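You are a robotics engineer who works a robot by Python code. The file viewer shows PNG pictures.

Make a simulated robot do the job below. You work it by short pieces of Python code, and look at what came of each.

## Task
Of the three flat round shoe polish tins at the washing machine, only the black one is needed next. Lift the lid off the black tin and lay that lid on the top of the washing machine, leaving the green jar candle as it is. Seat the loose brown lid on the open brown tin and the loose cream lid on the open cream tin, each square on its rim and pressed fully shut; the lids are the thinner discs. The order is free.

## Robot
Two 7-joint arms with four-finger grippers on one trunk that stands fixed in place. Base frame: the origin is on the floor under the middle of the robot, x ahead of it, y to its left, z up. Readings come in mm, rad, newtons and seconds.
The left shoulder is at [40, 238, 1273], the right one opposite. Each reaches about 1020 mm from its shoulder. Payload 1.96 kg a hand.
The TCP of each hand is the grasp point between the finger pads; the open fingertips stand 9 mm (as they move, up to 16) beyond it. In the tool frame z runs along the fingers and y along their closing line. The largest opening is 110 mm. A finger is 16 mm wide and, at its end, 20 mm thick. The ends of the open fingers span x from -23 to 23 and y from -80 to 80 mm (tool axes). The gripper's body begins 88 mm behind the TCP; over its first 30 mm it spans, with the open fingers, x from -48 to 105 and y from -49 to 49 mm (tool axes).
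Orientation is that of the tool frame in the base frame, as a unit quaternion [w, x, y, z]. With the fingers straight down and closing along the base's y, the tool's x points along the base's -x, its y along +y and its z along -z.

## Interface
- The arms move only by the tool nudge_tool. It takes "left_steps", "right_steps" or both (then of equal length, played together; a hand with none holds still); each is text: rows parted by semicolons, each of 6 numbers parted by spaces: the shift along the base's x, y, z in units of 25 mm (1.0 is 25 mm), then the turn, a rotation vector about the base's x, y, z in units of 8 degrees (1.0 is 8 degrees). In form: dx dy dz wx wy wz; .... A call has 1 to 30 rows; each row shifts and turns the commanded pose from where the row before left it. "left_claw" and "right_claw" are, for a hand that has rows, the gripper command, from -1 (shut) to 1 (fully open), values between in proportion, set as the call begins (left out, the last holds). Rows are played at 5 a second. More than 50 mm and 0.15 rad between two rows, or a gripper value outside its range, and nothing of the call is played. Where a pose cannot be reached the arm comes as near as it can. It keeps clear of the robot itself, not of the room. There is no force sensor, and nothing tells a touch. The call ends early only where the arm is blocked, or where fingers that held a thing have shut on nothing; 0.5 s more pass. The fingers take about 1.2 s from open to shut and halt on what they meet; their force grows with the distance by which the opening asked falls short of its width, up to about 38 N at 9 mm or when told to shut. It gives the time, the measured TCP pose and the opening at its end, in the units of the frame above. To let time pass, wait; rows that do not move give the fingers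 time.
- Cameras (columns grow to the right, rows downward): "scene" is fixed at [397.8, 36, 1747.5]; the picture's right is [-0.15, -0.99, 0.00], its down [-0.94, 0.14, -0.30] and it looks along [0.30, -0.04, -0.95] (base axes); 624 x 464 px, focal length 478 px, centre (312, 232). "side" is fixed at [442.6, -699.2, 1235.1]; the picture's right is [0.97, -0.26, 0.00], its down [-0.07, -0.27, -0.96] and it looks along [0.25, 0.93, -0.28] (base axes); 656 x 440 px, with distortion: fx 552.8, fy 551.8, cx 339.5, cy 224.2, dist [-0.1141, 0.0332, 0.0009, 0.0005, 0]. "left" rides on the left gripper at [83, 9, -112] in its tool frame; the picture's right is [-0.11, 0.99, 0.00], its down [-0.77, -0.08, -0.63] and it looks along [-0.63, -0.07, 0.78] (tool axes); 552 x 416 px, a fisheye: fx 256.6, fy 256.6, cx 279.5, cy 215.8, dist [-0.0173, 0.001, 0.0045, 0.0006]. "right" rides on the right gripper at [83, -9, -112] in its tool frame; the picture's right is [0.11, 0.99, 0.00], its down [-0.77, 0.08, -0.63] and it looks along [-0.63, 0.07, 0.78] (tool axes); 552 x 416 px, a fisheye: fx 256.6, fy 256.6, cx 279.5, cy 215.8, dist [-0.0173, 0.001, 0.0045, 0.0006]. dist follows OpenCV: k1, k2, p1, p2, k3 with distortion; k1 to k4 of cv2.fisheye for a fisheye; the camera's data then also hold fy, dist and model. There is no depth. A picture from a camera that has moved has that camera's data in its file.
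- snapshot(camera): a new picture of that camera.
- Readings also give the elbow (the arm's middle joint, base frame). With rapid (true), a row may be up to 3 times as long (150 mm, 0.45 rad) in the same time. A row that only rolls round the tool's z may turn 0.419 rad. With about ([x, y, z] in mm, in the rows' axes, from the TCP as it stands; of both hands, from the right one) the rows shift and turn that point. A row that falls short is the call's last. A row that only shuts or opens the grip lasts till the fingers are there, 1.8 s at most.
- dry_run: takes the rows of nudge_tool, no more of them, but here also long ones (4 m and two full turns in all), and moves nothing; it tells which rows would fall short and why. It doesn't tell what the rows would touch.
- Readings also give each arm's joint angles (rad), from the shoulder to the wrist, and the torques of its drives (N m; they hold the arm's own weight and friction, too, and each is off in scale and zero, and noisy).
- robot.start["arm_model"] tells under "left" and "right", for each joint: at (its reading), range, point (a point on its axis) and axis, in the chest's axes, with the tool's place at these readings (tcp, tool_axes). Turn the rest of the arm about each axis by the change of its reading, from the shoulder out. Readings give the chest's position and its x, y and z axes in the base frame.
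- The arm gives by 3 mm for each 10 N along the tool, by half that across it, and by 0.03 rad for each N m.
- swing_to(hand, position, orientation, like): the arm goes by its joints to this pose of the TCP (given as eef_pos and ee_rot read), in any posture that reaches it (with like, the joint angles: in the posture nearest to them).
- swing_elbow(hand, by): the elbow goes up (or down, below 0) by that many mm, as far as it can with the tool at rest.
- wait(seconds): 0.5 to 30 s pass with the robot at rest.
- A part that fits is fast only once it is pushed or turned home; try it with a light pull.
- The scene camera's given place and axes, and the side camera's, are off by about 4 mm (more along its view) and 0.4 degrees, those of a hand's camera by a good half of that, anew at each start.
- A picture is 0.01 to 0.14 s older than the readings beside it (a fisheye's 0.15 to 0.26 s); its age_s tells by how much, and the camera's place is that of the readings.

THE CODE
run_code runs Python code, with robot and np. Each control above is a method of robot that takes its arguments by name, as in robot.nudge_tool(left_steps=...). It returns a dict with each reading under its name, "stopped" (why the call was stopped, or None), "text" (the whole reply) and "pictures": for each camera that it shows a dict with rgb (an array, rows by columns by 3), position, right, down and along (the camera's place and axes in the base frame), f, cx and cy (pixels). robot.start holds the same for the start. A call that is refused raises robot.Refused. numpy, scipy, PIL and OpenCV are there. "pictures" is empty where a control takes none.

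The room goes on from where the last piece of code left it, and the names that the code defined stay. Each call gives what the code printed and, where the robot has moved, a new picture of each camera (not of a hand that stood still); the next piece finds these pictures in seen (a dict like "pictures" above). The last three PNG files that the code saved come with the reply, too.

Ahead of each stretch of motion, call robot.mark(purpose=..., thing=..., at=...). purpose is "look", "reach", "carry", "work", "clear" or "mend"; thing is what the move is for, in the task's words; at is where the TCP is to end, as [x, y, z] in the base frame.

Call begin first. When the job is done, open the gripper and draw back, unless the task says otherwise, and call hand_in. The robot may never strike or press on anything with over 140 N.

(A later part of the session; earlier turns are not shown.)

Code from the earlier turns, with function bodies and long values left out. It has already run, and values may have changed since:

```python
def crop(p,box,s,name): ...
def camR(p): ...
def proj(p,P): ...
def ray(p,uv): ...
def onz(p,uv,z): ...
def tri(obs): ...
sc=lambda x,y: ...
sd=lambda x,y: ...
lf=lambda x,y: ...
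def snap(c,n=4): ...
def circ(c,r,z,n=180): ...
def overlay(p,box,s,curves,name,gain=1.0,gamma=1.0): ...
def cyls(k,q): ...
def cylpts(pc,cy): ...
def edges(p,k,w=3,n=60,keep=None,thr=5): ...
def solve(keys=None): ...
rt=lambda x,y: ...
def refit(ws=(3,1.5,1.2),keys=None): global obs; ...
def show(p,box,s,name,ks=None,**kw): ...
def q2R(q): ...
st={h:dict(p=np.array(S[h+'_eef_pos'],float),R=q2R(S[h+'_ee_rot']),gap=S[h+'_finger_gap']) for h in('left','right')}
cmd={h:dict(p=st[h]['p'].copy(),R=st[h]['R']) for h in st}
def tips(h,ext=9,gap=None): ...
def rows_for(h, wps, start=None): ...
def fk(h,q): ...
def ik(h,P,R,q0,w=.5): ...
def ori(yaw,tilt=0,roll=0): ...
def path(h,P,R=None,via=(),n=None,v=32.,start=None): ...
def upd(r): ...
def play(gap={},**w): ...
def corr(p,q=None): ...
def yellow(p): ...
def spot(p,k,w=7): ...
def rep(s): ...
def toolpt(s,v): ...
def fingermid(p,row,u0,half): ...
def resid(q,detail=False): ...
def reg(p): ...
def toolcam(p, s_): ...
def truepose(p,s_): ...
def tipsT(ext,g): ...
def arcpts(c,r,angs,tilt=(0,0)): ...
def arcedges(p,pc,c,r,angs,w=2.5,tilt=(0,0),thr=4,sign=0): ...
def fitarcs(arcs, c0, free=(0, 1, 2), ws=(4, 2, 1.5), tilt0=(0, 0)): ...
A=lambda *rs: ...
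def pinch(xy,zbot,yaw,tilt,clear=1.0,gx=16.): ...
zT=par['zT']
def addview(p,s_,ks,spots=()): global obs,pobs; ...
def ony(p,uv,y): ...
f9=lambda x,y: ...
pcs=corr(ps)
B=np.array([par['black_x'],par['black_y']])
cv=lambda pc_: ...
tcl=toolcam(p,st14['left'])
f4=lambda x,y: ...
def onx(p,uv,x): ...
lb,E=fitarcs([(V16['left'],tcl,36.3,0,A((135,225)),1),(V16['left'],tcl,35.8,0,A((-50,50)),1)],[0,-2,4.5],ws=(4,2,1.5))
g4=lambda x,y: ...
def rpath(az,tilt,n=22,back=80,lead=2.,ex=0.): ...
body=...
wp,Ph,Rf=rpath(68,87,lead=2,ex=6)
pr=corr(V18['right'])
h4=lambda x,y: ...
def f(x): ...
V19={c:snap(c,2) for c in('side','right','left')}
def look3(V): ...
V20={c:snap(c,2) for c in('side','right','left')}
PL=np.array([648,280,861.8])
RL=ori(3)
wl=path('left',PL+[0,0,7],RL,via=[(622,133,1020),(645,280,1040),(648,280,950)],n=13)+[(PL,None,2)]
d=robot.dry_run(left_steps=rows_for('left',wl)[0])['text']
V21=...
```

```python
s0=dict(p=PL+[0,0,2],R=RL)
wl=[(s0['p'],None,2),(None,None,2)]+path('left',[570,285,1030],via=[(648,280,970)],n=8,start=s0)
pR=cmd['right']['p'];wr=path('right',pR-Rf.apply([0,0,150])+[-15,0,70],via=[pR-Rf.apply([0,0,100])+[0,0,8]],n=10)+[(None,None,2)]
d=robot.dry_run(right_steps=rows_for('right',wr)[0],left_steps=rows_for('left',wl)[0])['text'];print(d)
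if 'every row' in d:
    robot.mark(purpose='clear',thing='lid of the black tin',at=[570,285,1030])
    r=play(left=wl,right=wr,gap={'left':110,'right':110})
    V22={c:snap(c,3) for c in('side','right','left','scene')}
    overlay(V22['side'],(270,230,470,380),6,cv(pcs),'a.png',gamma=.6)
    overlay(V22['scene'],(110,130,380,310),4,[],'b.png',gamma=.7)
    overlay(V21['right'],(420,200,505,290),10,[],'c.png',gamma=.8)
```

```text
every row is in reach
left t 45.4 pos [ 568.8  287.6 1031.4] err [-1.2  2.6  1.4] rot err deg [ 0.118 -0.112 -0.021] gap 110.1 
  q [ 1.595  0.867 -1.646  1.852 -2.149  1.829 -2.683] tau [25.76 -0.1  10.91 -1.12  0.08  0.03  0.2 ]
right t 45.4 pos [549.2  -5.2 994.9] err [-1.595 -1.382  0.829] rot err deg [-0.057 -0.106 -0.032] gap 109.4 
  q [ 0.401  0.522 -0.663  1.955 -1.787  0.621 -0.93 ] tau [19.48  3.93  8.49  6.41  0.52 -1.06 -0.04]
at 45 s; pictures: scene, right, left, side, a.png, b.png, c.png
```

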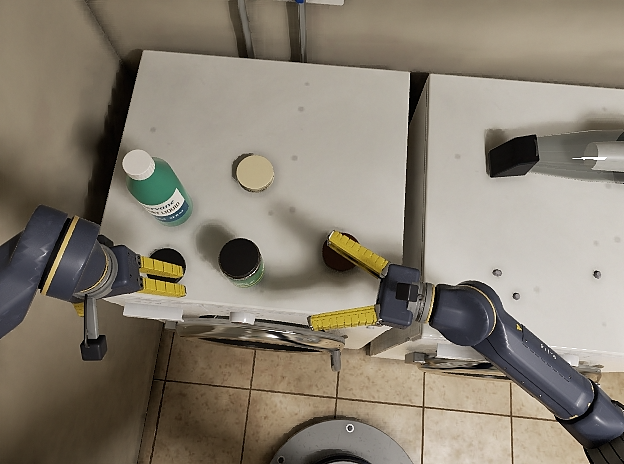

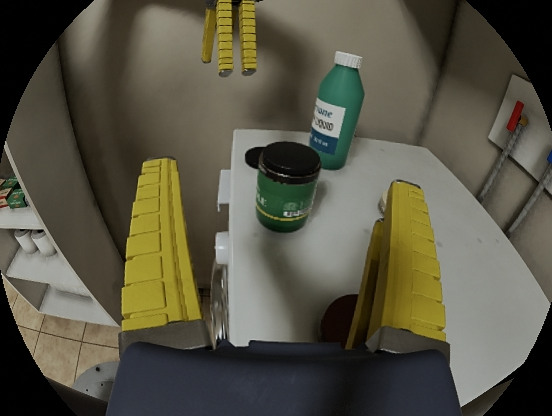

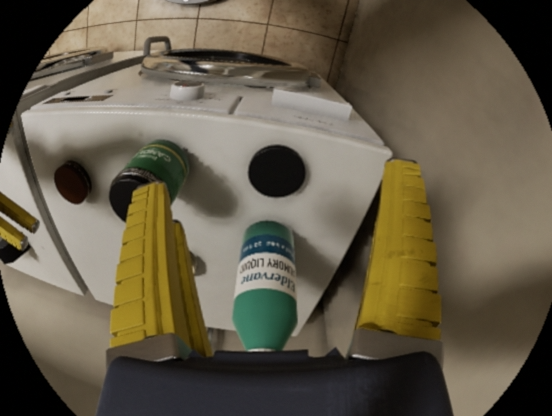

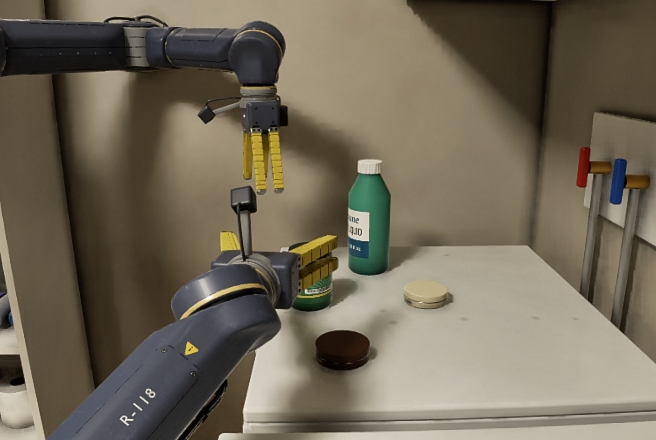

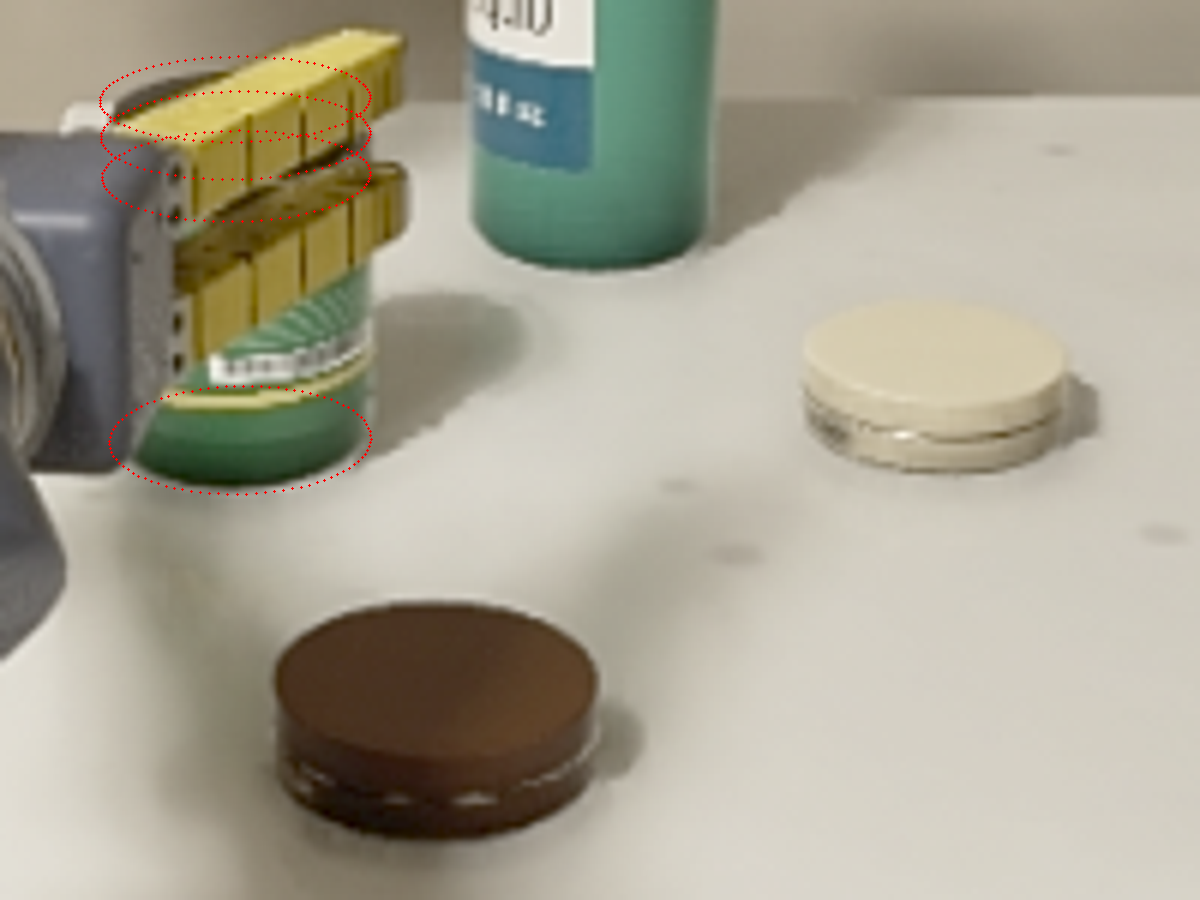

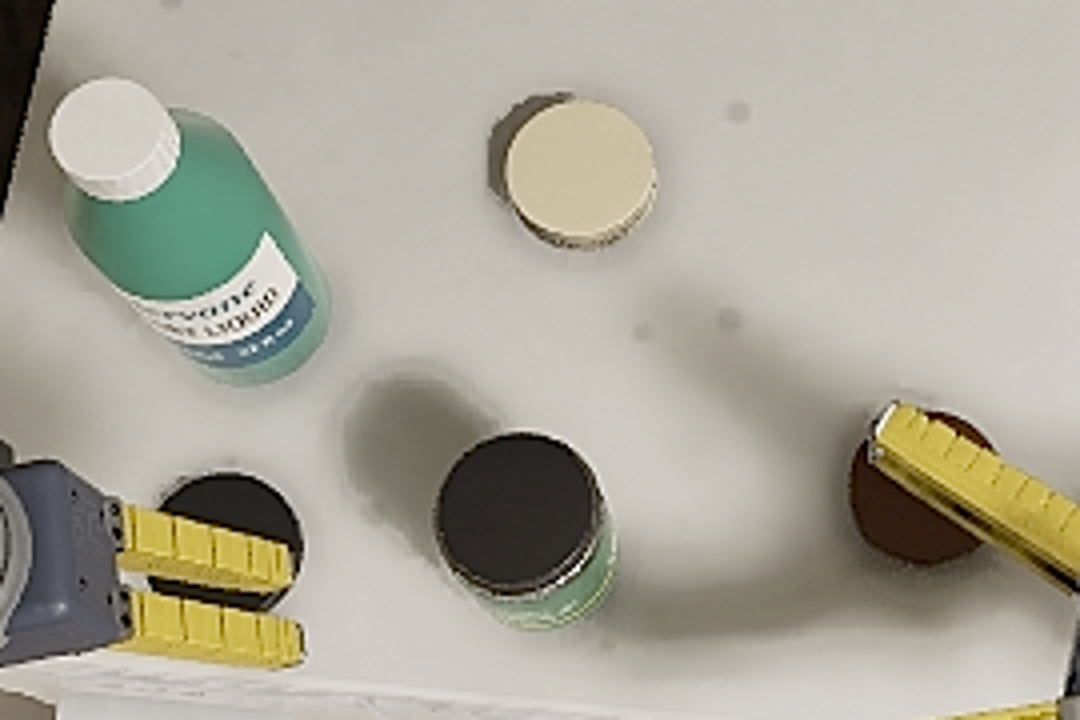

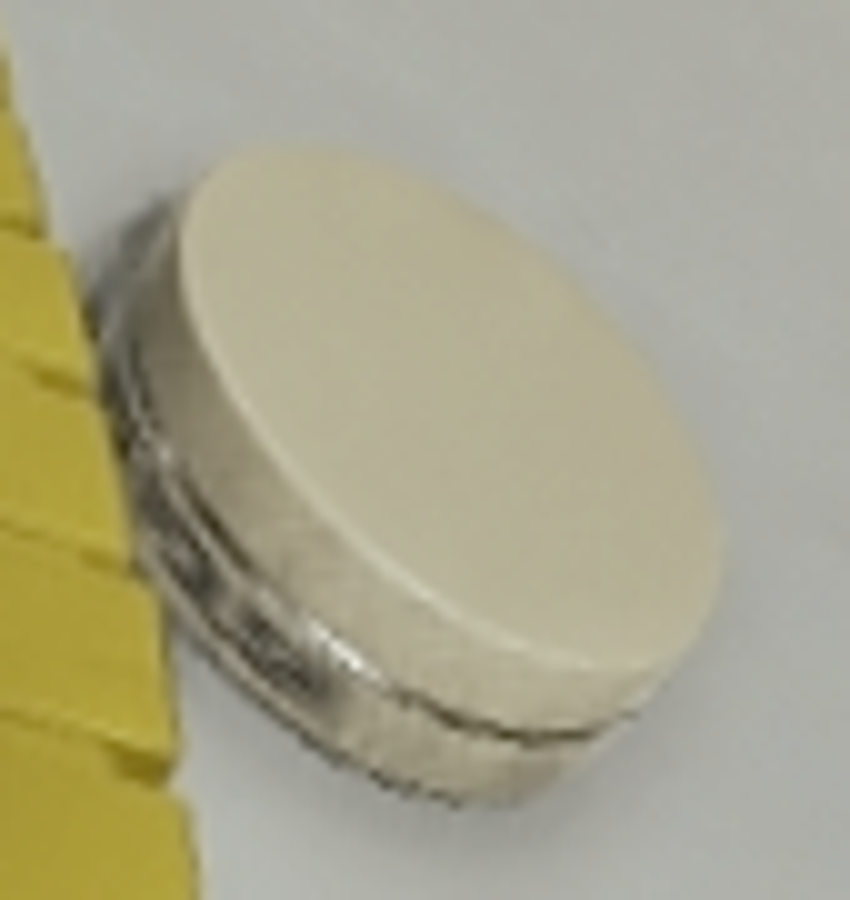

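```python
ps=V22['side'];pq=V22['scene'];pcq=corr(pq)
cl,_=fitarcs([(ps,pcs,36.4,0,A((10,130)),0),(pq,pcq,36.3,0,A((-20,140)),-1),(pq,pcq,36.,0,A((160,230)),-1)],[811.5,91,871.3],ws=(2,1.5))
cb,_=fitarcs([(ps,pcs,36.1,0,A((175,310)),1)],[cl[0],cl[1],zT],free=(0,2),ws=(1.5,1.5))
C2=cl[:2]
def gpose(yaw,tilt,dz=0):
    R=ori(yaw,tilt);return np.array([*C2,861.3+5+dz])-R.apply([0,0,11.2]),R
for tilt in(8,10,12):
    for yaw in(12,18,25):
        P,R=gpose(yaw,tilt,-9);q,e=ik('left',P,R,st['left']['q'])
        print(tilt,yaw,P,q,round(e,1),fk('left',q)[2][[3,5]].round().tolist(),robot.dry_run(left_steps=rows_for('left',[([680,130,1030],ori(yaw,tilt/2),1),(P+[0,0,50],R,1),(P,R,1)])[0])['text'][:140])
```

```text
fit [812.259  91.111 871.838] tilt deg [0. 0.] n 89 mad 0.16
fit [812.358  91.111 849.47 ] tilt deg [0. 0.] n 34 mad 0.13
8 12 [810.735  90.787 868.391] [ 1.344  0.03  -1.614  0.526 -2.168  1.478 -2.824] 0.0 [[472.0, 218.0, 1172.0], [780.0, 84.0, 1094.0]] every row is in reach
8 18 [810.777  90.63  868.391] [ 1.344  0.016 -1.615  0.503 -2.179  1.49  -2.731] 0.0 [[471.0, 212.0, 1172.0], [781.0, 81.0, 1094.0]] every row is in reach
8 25 [810.847  90.453 868.391] [ 1.344 -0.004 -1.616  0.467 -2.189  1.503 -2.628] 0.0 [[471.0, 203.0, 1172.0], [782.0, 77.0, 1094.0]] every row is in reach
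10 12 [810.357  90.707 868.33 ] [ 1.342  0.065 -1.618  0.617 -2.203  1.454 -2.748] 0.0 [[472.0, 234.0, 1171.0], [772.0, 82.0, 1093.0]] every row is in reach
10 18 [810.41  90.51 868.33] [ 1.342  0.05  -1.62   0.594 -2.216  1.47  -2.655] 0.0 [[472.0, 227.0, 1171.0], [773.0, 78.0, 1093.0]] every row is in reach
10 25 [810.497  90.29  868.33 ] [ 1.343  0.029 -1.622  0.559 -2.228  1.488 -2.552] 0.0 [[471.0, 218.0, 1171.0], [775.0, 74.0, 1093.0]] every row is in reach
12 12 [809.982  90.627 868.255] [ 1.34   0.093 -1.621  0.691 -2.239  1.433 -2.681] 0.0 [[471.0, 247.0, 1170.0], [764.0, 81.0, 1091.0]] every row is in reach
12 18 [810.045  90.392 868.255] [ 1.341  0.077 -1.624  0.667 -2.254  1.452 -2.588] 0.0 [[472.0, 239.0, 1170.0], [765.0, 76.0, 1091.0]] every row is in reach
12 25 [810.149  90.127 868.255] [ 1.342  0.054 -1.627  0.631 -2.268  1.474 -2.487] 0.0 [[472.0, 229.0, 1170.0], [767.0, 70.0, 1091.0]] every row is in reach
at 45 s; pictures: scene, side
```

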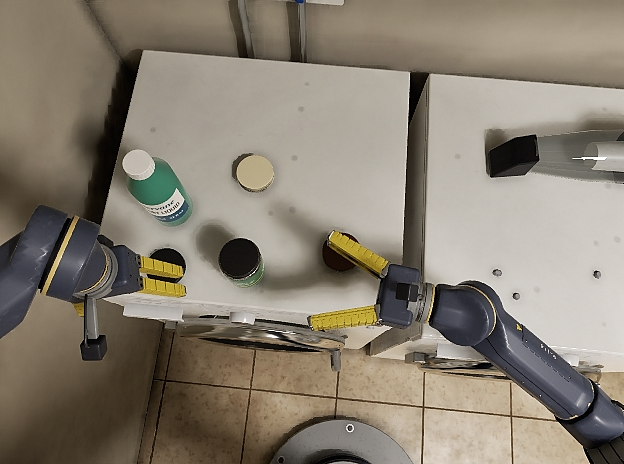

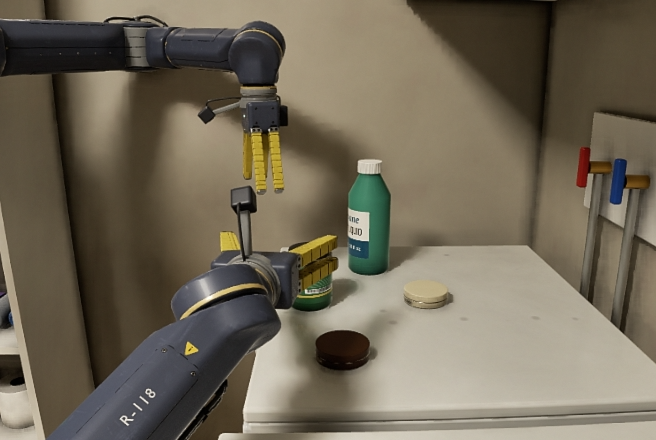

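```python
PG,RG=gpose(12,7.5);PG=PG+[0.5,-1.5,0]
wl=path('left',PG,RG,via=[(620,140,1050),(790,85,1050),(808,89,960)],n=15)
pts=np.vstack([tipsT(14,100),body])
for P,R,_ in wl:
    X=P+R.apply(pts);print(P.round(),'bottle',round(np.linalg.norm(X[:,:2]-[765.5,257.5],axis=1).min()-38),'candle',round(np.hypot(np.clip(np.linalg.norm(X[:,:2]-B,axis=1)-37,0,None),np.clip(X[:,2]-948,0,None)).min()),'right',round(np.linalg.norm(X[:,None]-toolpt(st['right'],pts)[None],axis=2).min()))
d=robot.dry_run(left_steps=rows_for('left',wl+[(PG-[0,0,10],None,2)])[0])['text'];print(d)
ok=min(np.linalg.norm((P+R.apply(pts))[:,:2]-[765.5,257.5],axis=1).min()-38 for P,R,_ in wl)>30
if 'every row' in d and ok:
    robot.mark(purpose='mend',thing='cream lid on the cream tin (recheck after the slip)',at=PG.round(1).tolist())
    r=play(left=wl,gap={'left':86})
    V23={c:snap(c,2) for c in('side','left')};st23=dict(st['left'])
    pl=corr(V23['left']);lc,E=fitarcs([(V23['left'],pl,36.3,0,A((-40,62)),0),(V23['left'],pl,35.9,0,A((150,235)),0)],[C2[0],C2[1]-2,871],ws=(3,2,1.5))
    print('lid top in tool',st23['R'].inv().apply(lc[:3]-st23['p']))
    overlay(V23['left'],(130,90,430,270),4,[proj(pl,circ(lc,36.3,lc[2],90))],'a.png',gamma=.7)
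    overlay(V23['side'],(385,245,470,320),11,[proj(pcs,toolpt(st23,tipsT(12,88)))],'b.png',gamma=.7)
```

```text
[ 575.  273. 1032.] bottle 106 candle 79 right 179
[ 583.  255. 1034.] bottle 103 candle 74 right 166
[ 595.  234. 1036.] bottle 93 candle 74 right 151
[ 612.  210. 1038.] bottle 74 candle 76 right 141
[ 634.  186. 1039.] bottle 55 candle 76 right 125
[ 660.  163. 1038.] bottle 41 candle 75 right 110
[ 689.  141. 1033.] bottle 36 candle 77 right 103
[ 720.  123. 1024.] bottle 32 candle 74 right 111
[ 750.  108. 1009.] bottle 39 candle 79 right 107
[775.  98. 988.] bottle 52 candle 90 right 93
[793.  92. 962.] bottle 60 candle 97 right 88
[804.  90. 934.] bottle 64 candle 77 right 92
[809.  89. 910.] bottle 66 candle 62 right 90
[811.  89. 891.] bottle 66 candle 54 right 90
[811.  89. 877.] bottle 66 candle 53 right 91
every row is in reach
left t 48.9 pos [809.9  92.4 878.6] err [-1.43   3.092  1.196] rot err deg [ 0.129  0.138 -0.146] gap 86.5 
  q [ 1.361  0.037 -1.632  0.541 -2.149  1.497 -2.829] tau [36.86 -1.11  5.22 -0.51 -0.17 -0.35  0.23]
fit [810.938  89.933 874.129] tilt deg [0. 0.] n 47 mad 0.12
lid top in tool [ 0.069 -2.64   4.492]
at 49 s; pictures: scene, left, side, a.png, b.png
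```

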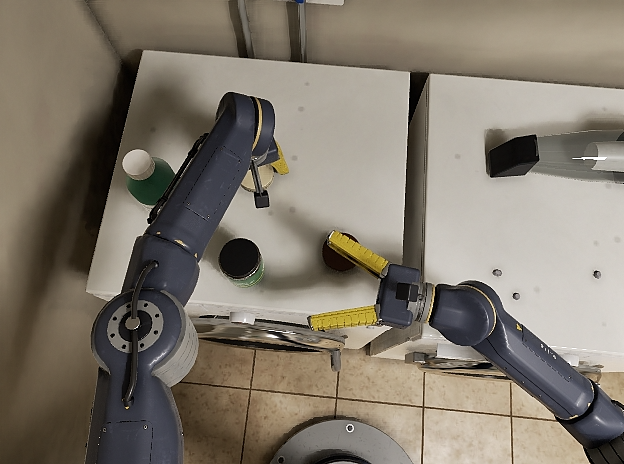

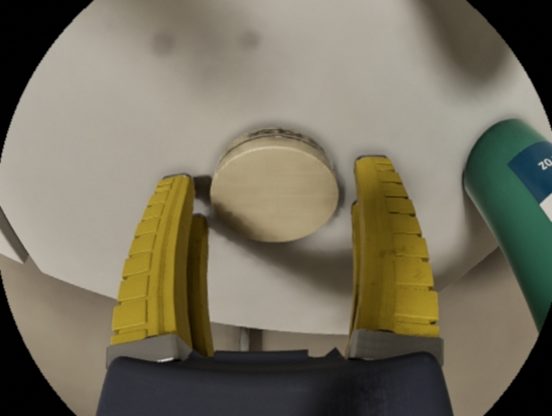

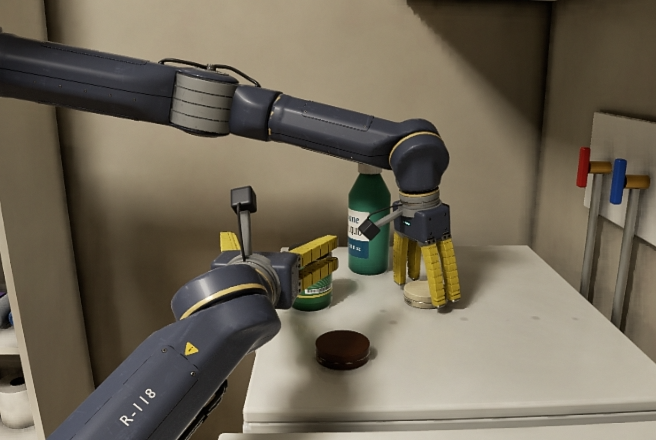

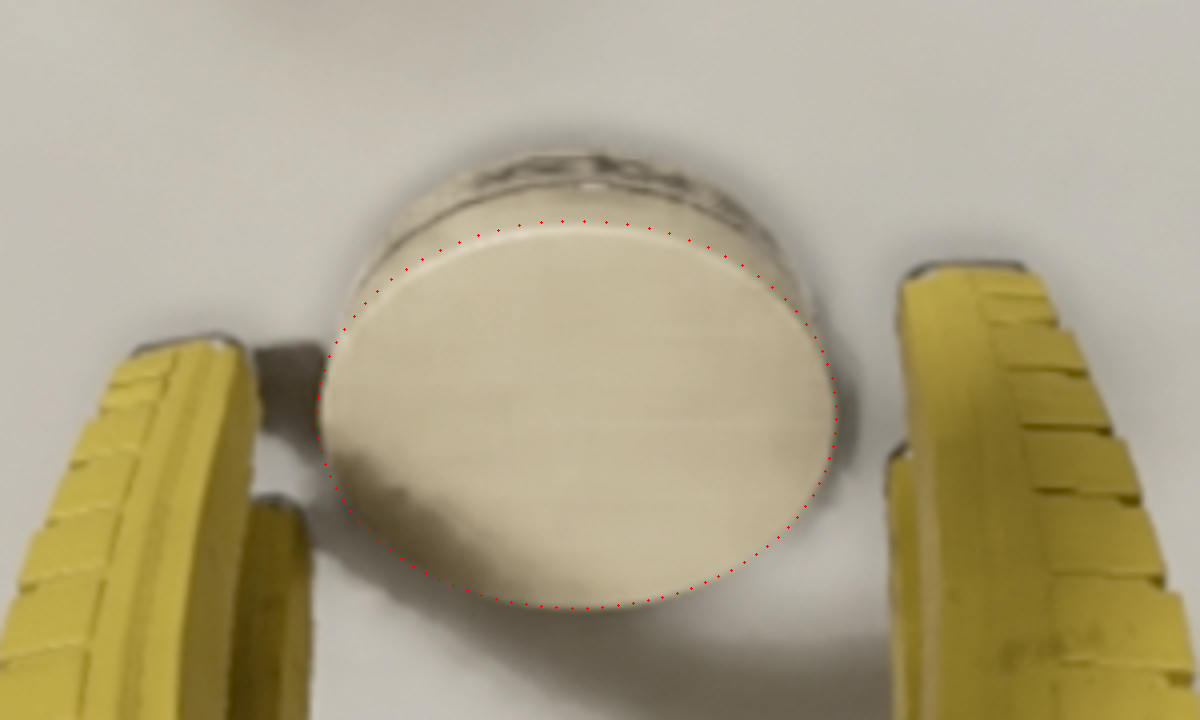

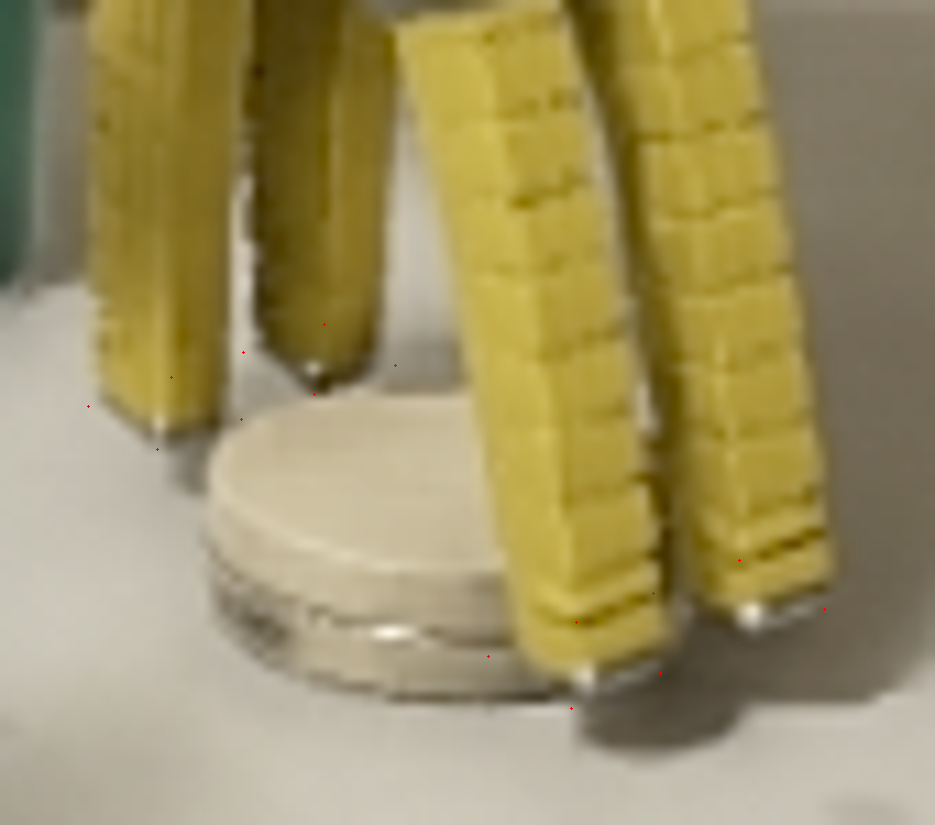

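```python
PG=PG+[0.3,-0.7,0]
robot.mark(purpose='mend',thing='cream lid on the cream tin (recheck after the slip)',at=PG.round(1).tolist())
r=play(left=[(PG,None,1),(None,None,3)],gap={'left':56})
robot.mark(purpose='work',thing='cream lid on the cream tin (press and light pull)',at=(PG+[0,0,7]).round(1).tolist())
r=play(left=[(PG+[.5,0,-9],None,3),(None,None,1)])
r=play(left=path('left',PG+[0,0,7.5],n=4))
V24={c:snap(c,2) for c in('side','left')}
overlay(V24['left'],(130,90,430,270),4,[proj(pl,circ(lc,36.3,lc[2],90))],'a.png',gamma=.7)
overlay(V24['side'],(385,245,470,320),11,[proj(pcs,np.vstack([circ(C2,36.4,871.6,60),circ(C2,36.1,zT,60)]))],'b.png',gamma=.7)
```

```text
left t 50.4 pos [811.1  90.2 878.6] err [-0.53   1.592  1.196] rot err deg [ 0.129  0.138 -0.146] gap 65.3 
  q [ 1.363  0.031 -1.63   0.531 -2.147  1.499 -2.834] tau [34.73  0.4   4.89 -1.   -0.22 -0.37  0.23]
left t 51.3 pos [812.   90.5 879.8] err [-0.13   1.892 11.396] rot err deg [ 0.037 -0.224  0.083] gap 65.7 
  q [ 1.36   0.014 -1.63   0.494 -2.142  1.494 -2.85 ] tau [23.99 -0.61  2.5  -0.65  0.07 -0.9   0.26]
left t 52.5 pos [812.1  90.3 886.2] err [0.47  1.692 1.296] rot err deg [ 0.025 -0.11   0.084] gap 65.2 
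  q [ 1.372  0.035 -1.635  0.539 -2.142  1.506 -2.833] tau [37.26 -0.1   5.88 -1.08 -0.09 -0.14  0.2 ]
at 53 s; pictures: scene, left, side, a.png, b.png
```

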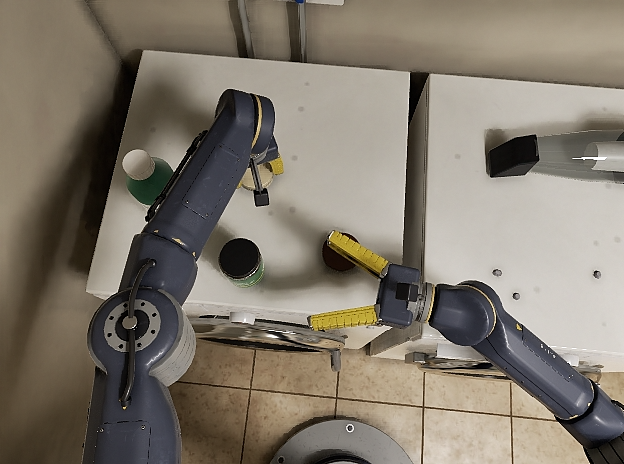

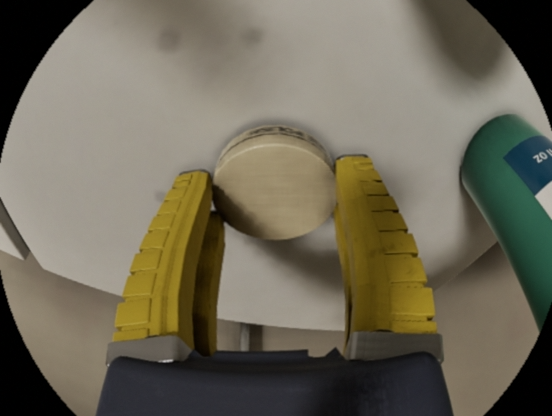

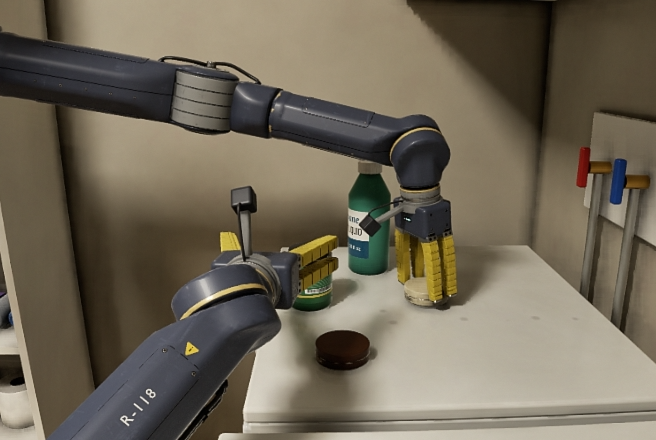

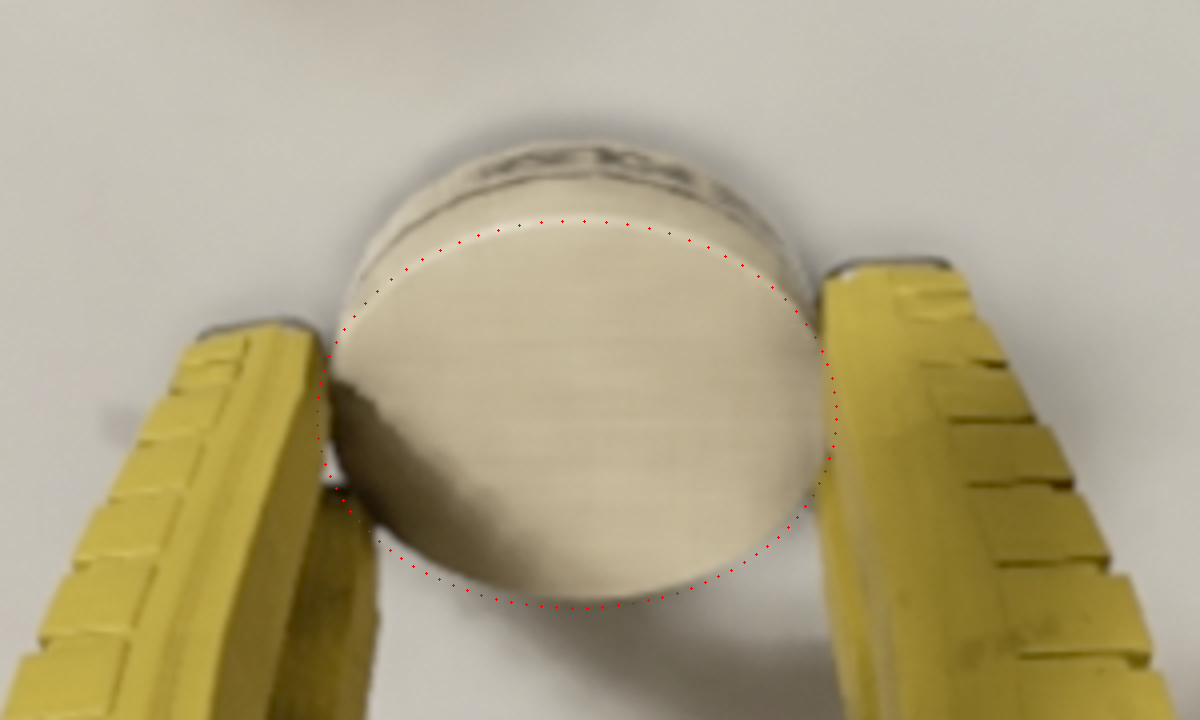

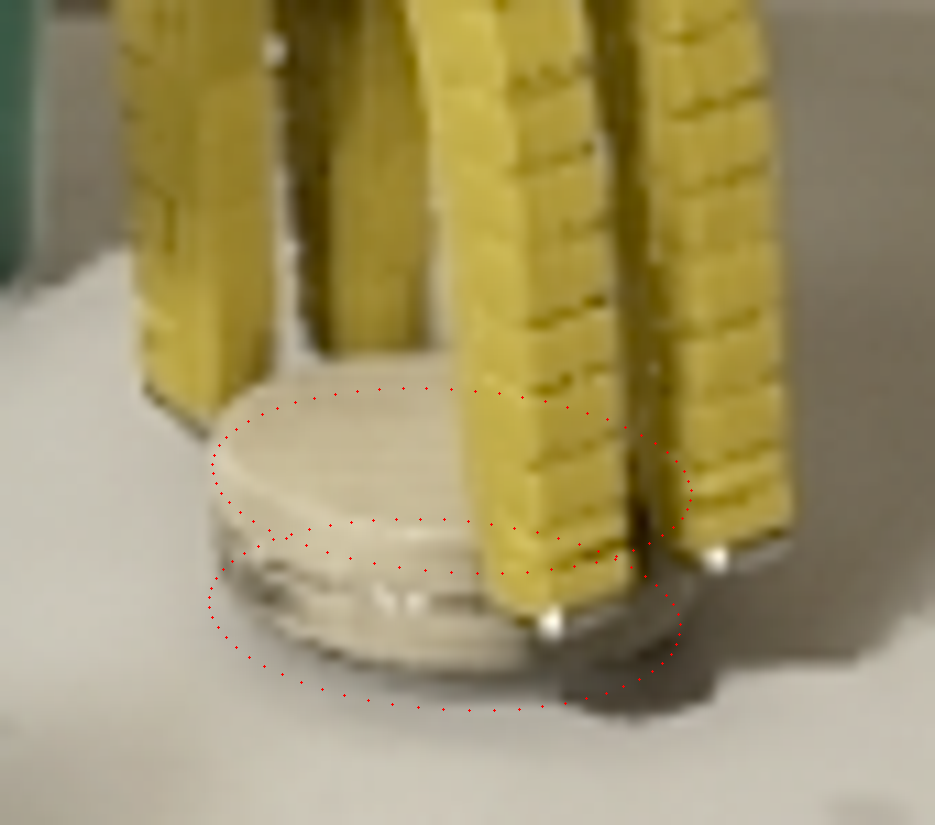

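```python
robot.mark(purpose='carry',thing='shut cream tin',at=(PG+[0,0,1.5]).round(1).tolist())
r=play(left=path('left',PG+[0,0,1.0],n=2))
robot.mark(purpose='clear',thing='shut cream tin',at=[740,90,1060])
r=play(left=[(None,None,4)]+path('left',[740,90,1060],via=[(808,89,970)],n=7),gap={'left':110})
V25={c:snap(c,2) for c in('side','left')}
overlay(V25['side'],(290,260,470,380),6,[],'a.png',gamma=.7)
```

```text
left t 53.2 pos [811.3  88.9 880.7] err [-0.33   0.292  2.296] rot err deg [ 0.025 -0.11   0.084] gap 65.2 
  q [ 1.363  0.026 -1.635  0.522 -2.14   1.497 -2.836] tau [37.03  0.21  5.23 -0.61 -0.23 -0.27  0.22]
left t 56.5 pos [ 740.1   90.7 1061.1] err [0.1 0.7 1.1] rot err deg [ 0.037 -0.224  0.083] gap 110.0 
  q [ 1.616  0.293 -1.62   1.203 -2.203  1.806 -2.585] tau [34.95  1.31 10.04 -1.47 -0.14 -0.1   0.26]
at 57 s; pictures: scene, left, side, a.png
```

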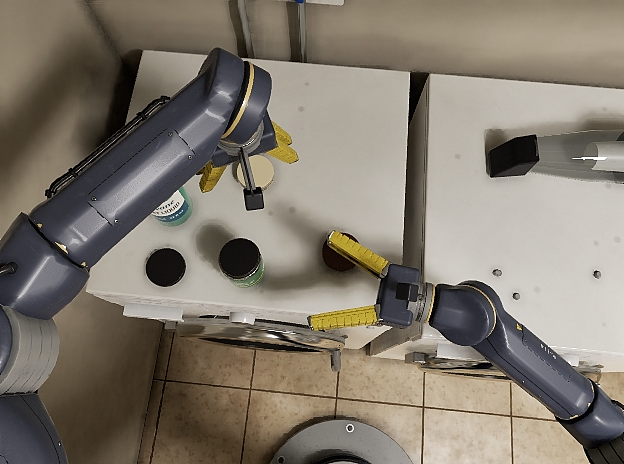

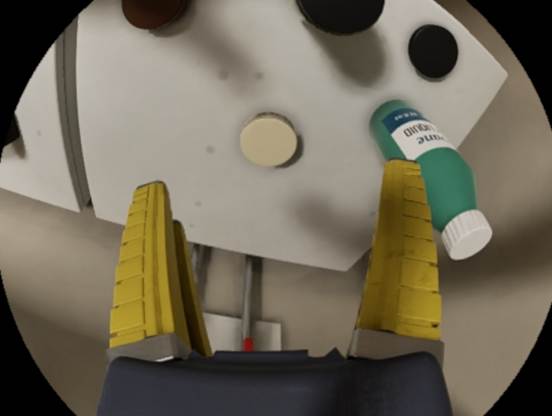

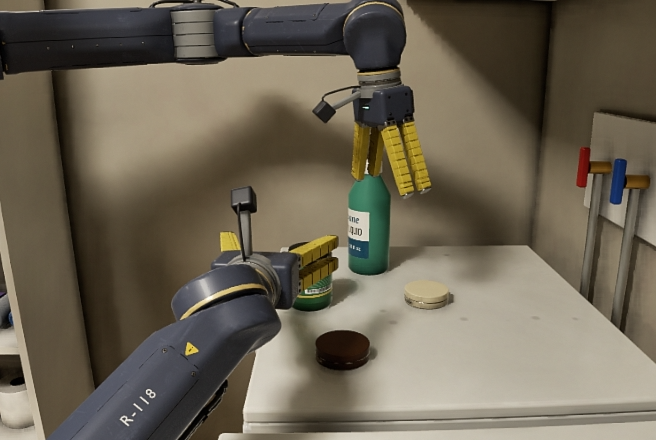

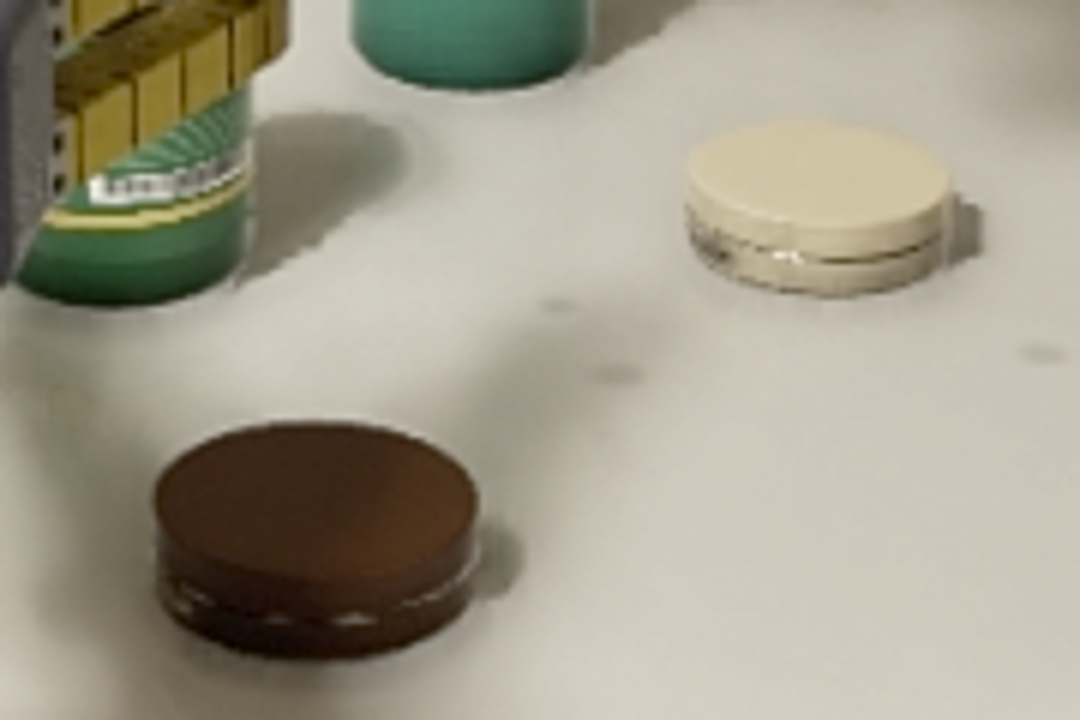

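Request:
hand_in()

```text
Handed in.
```

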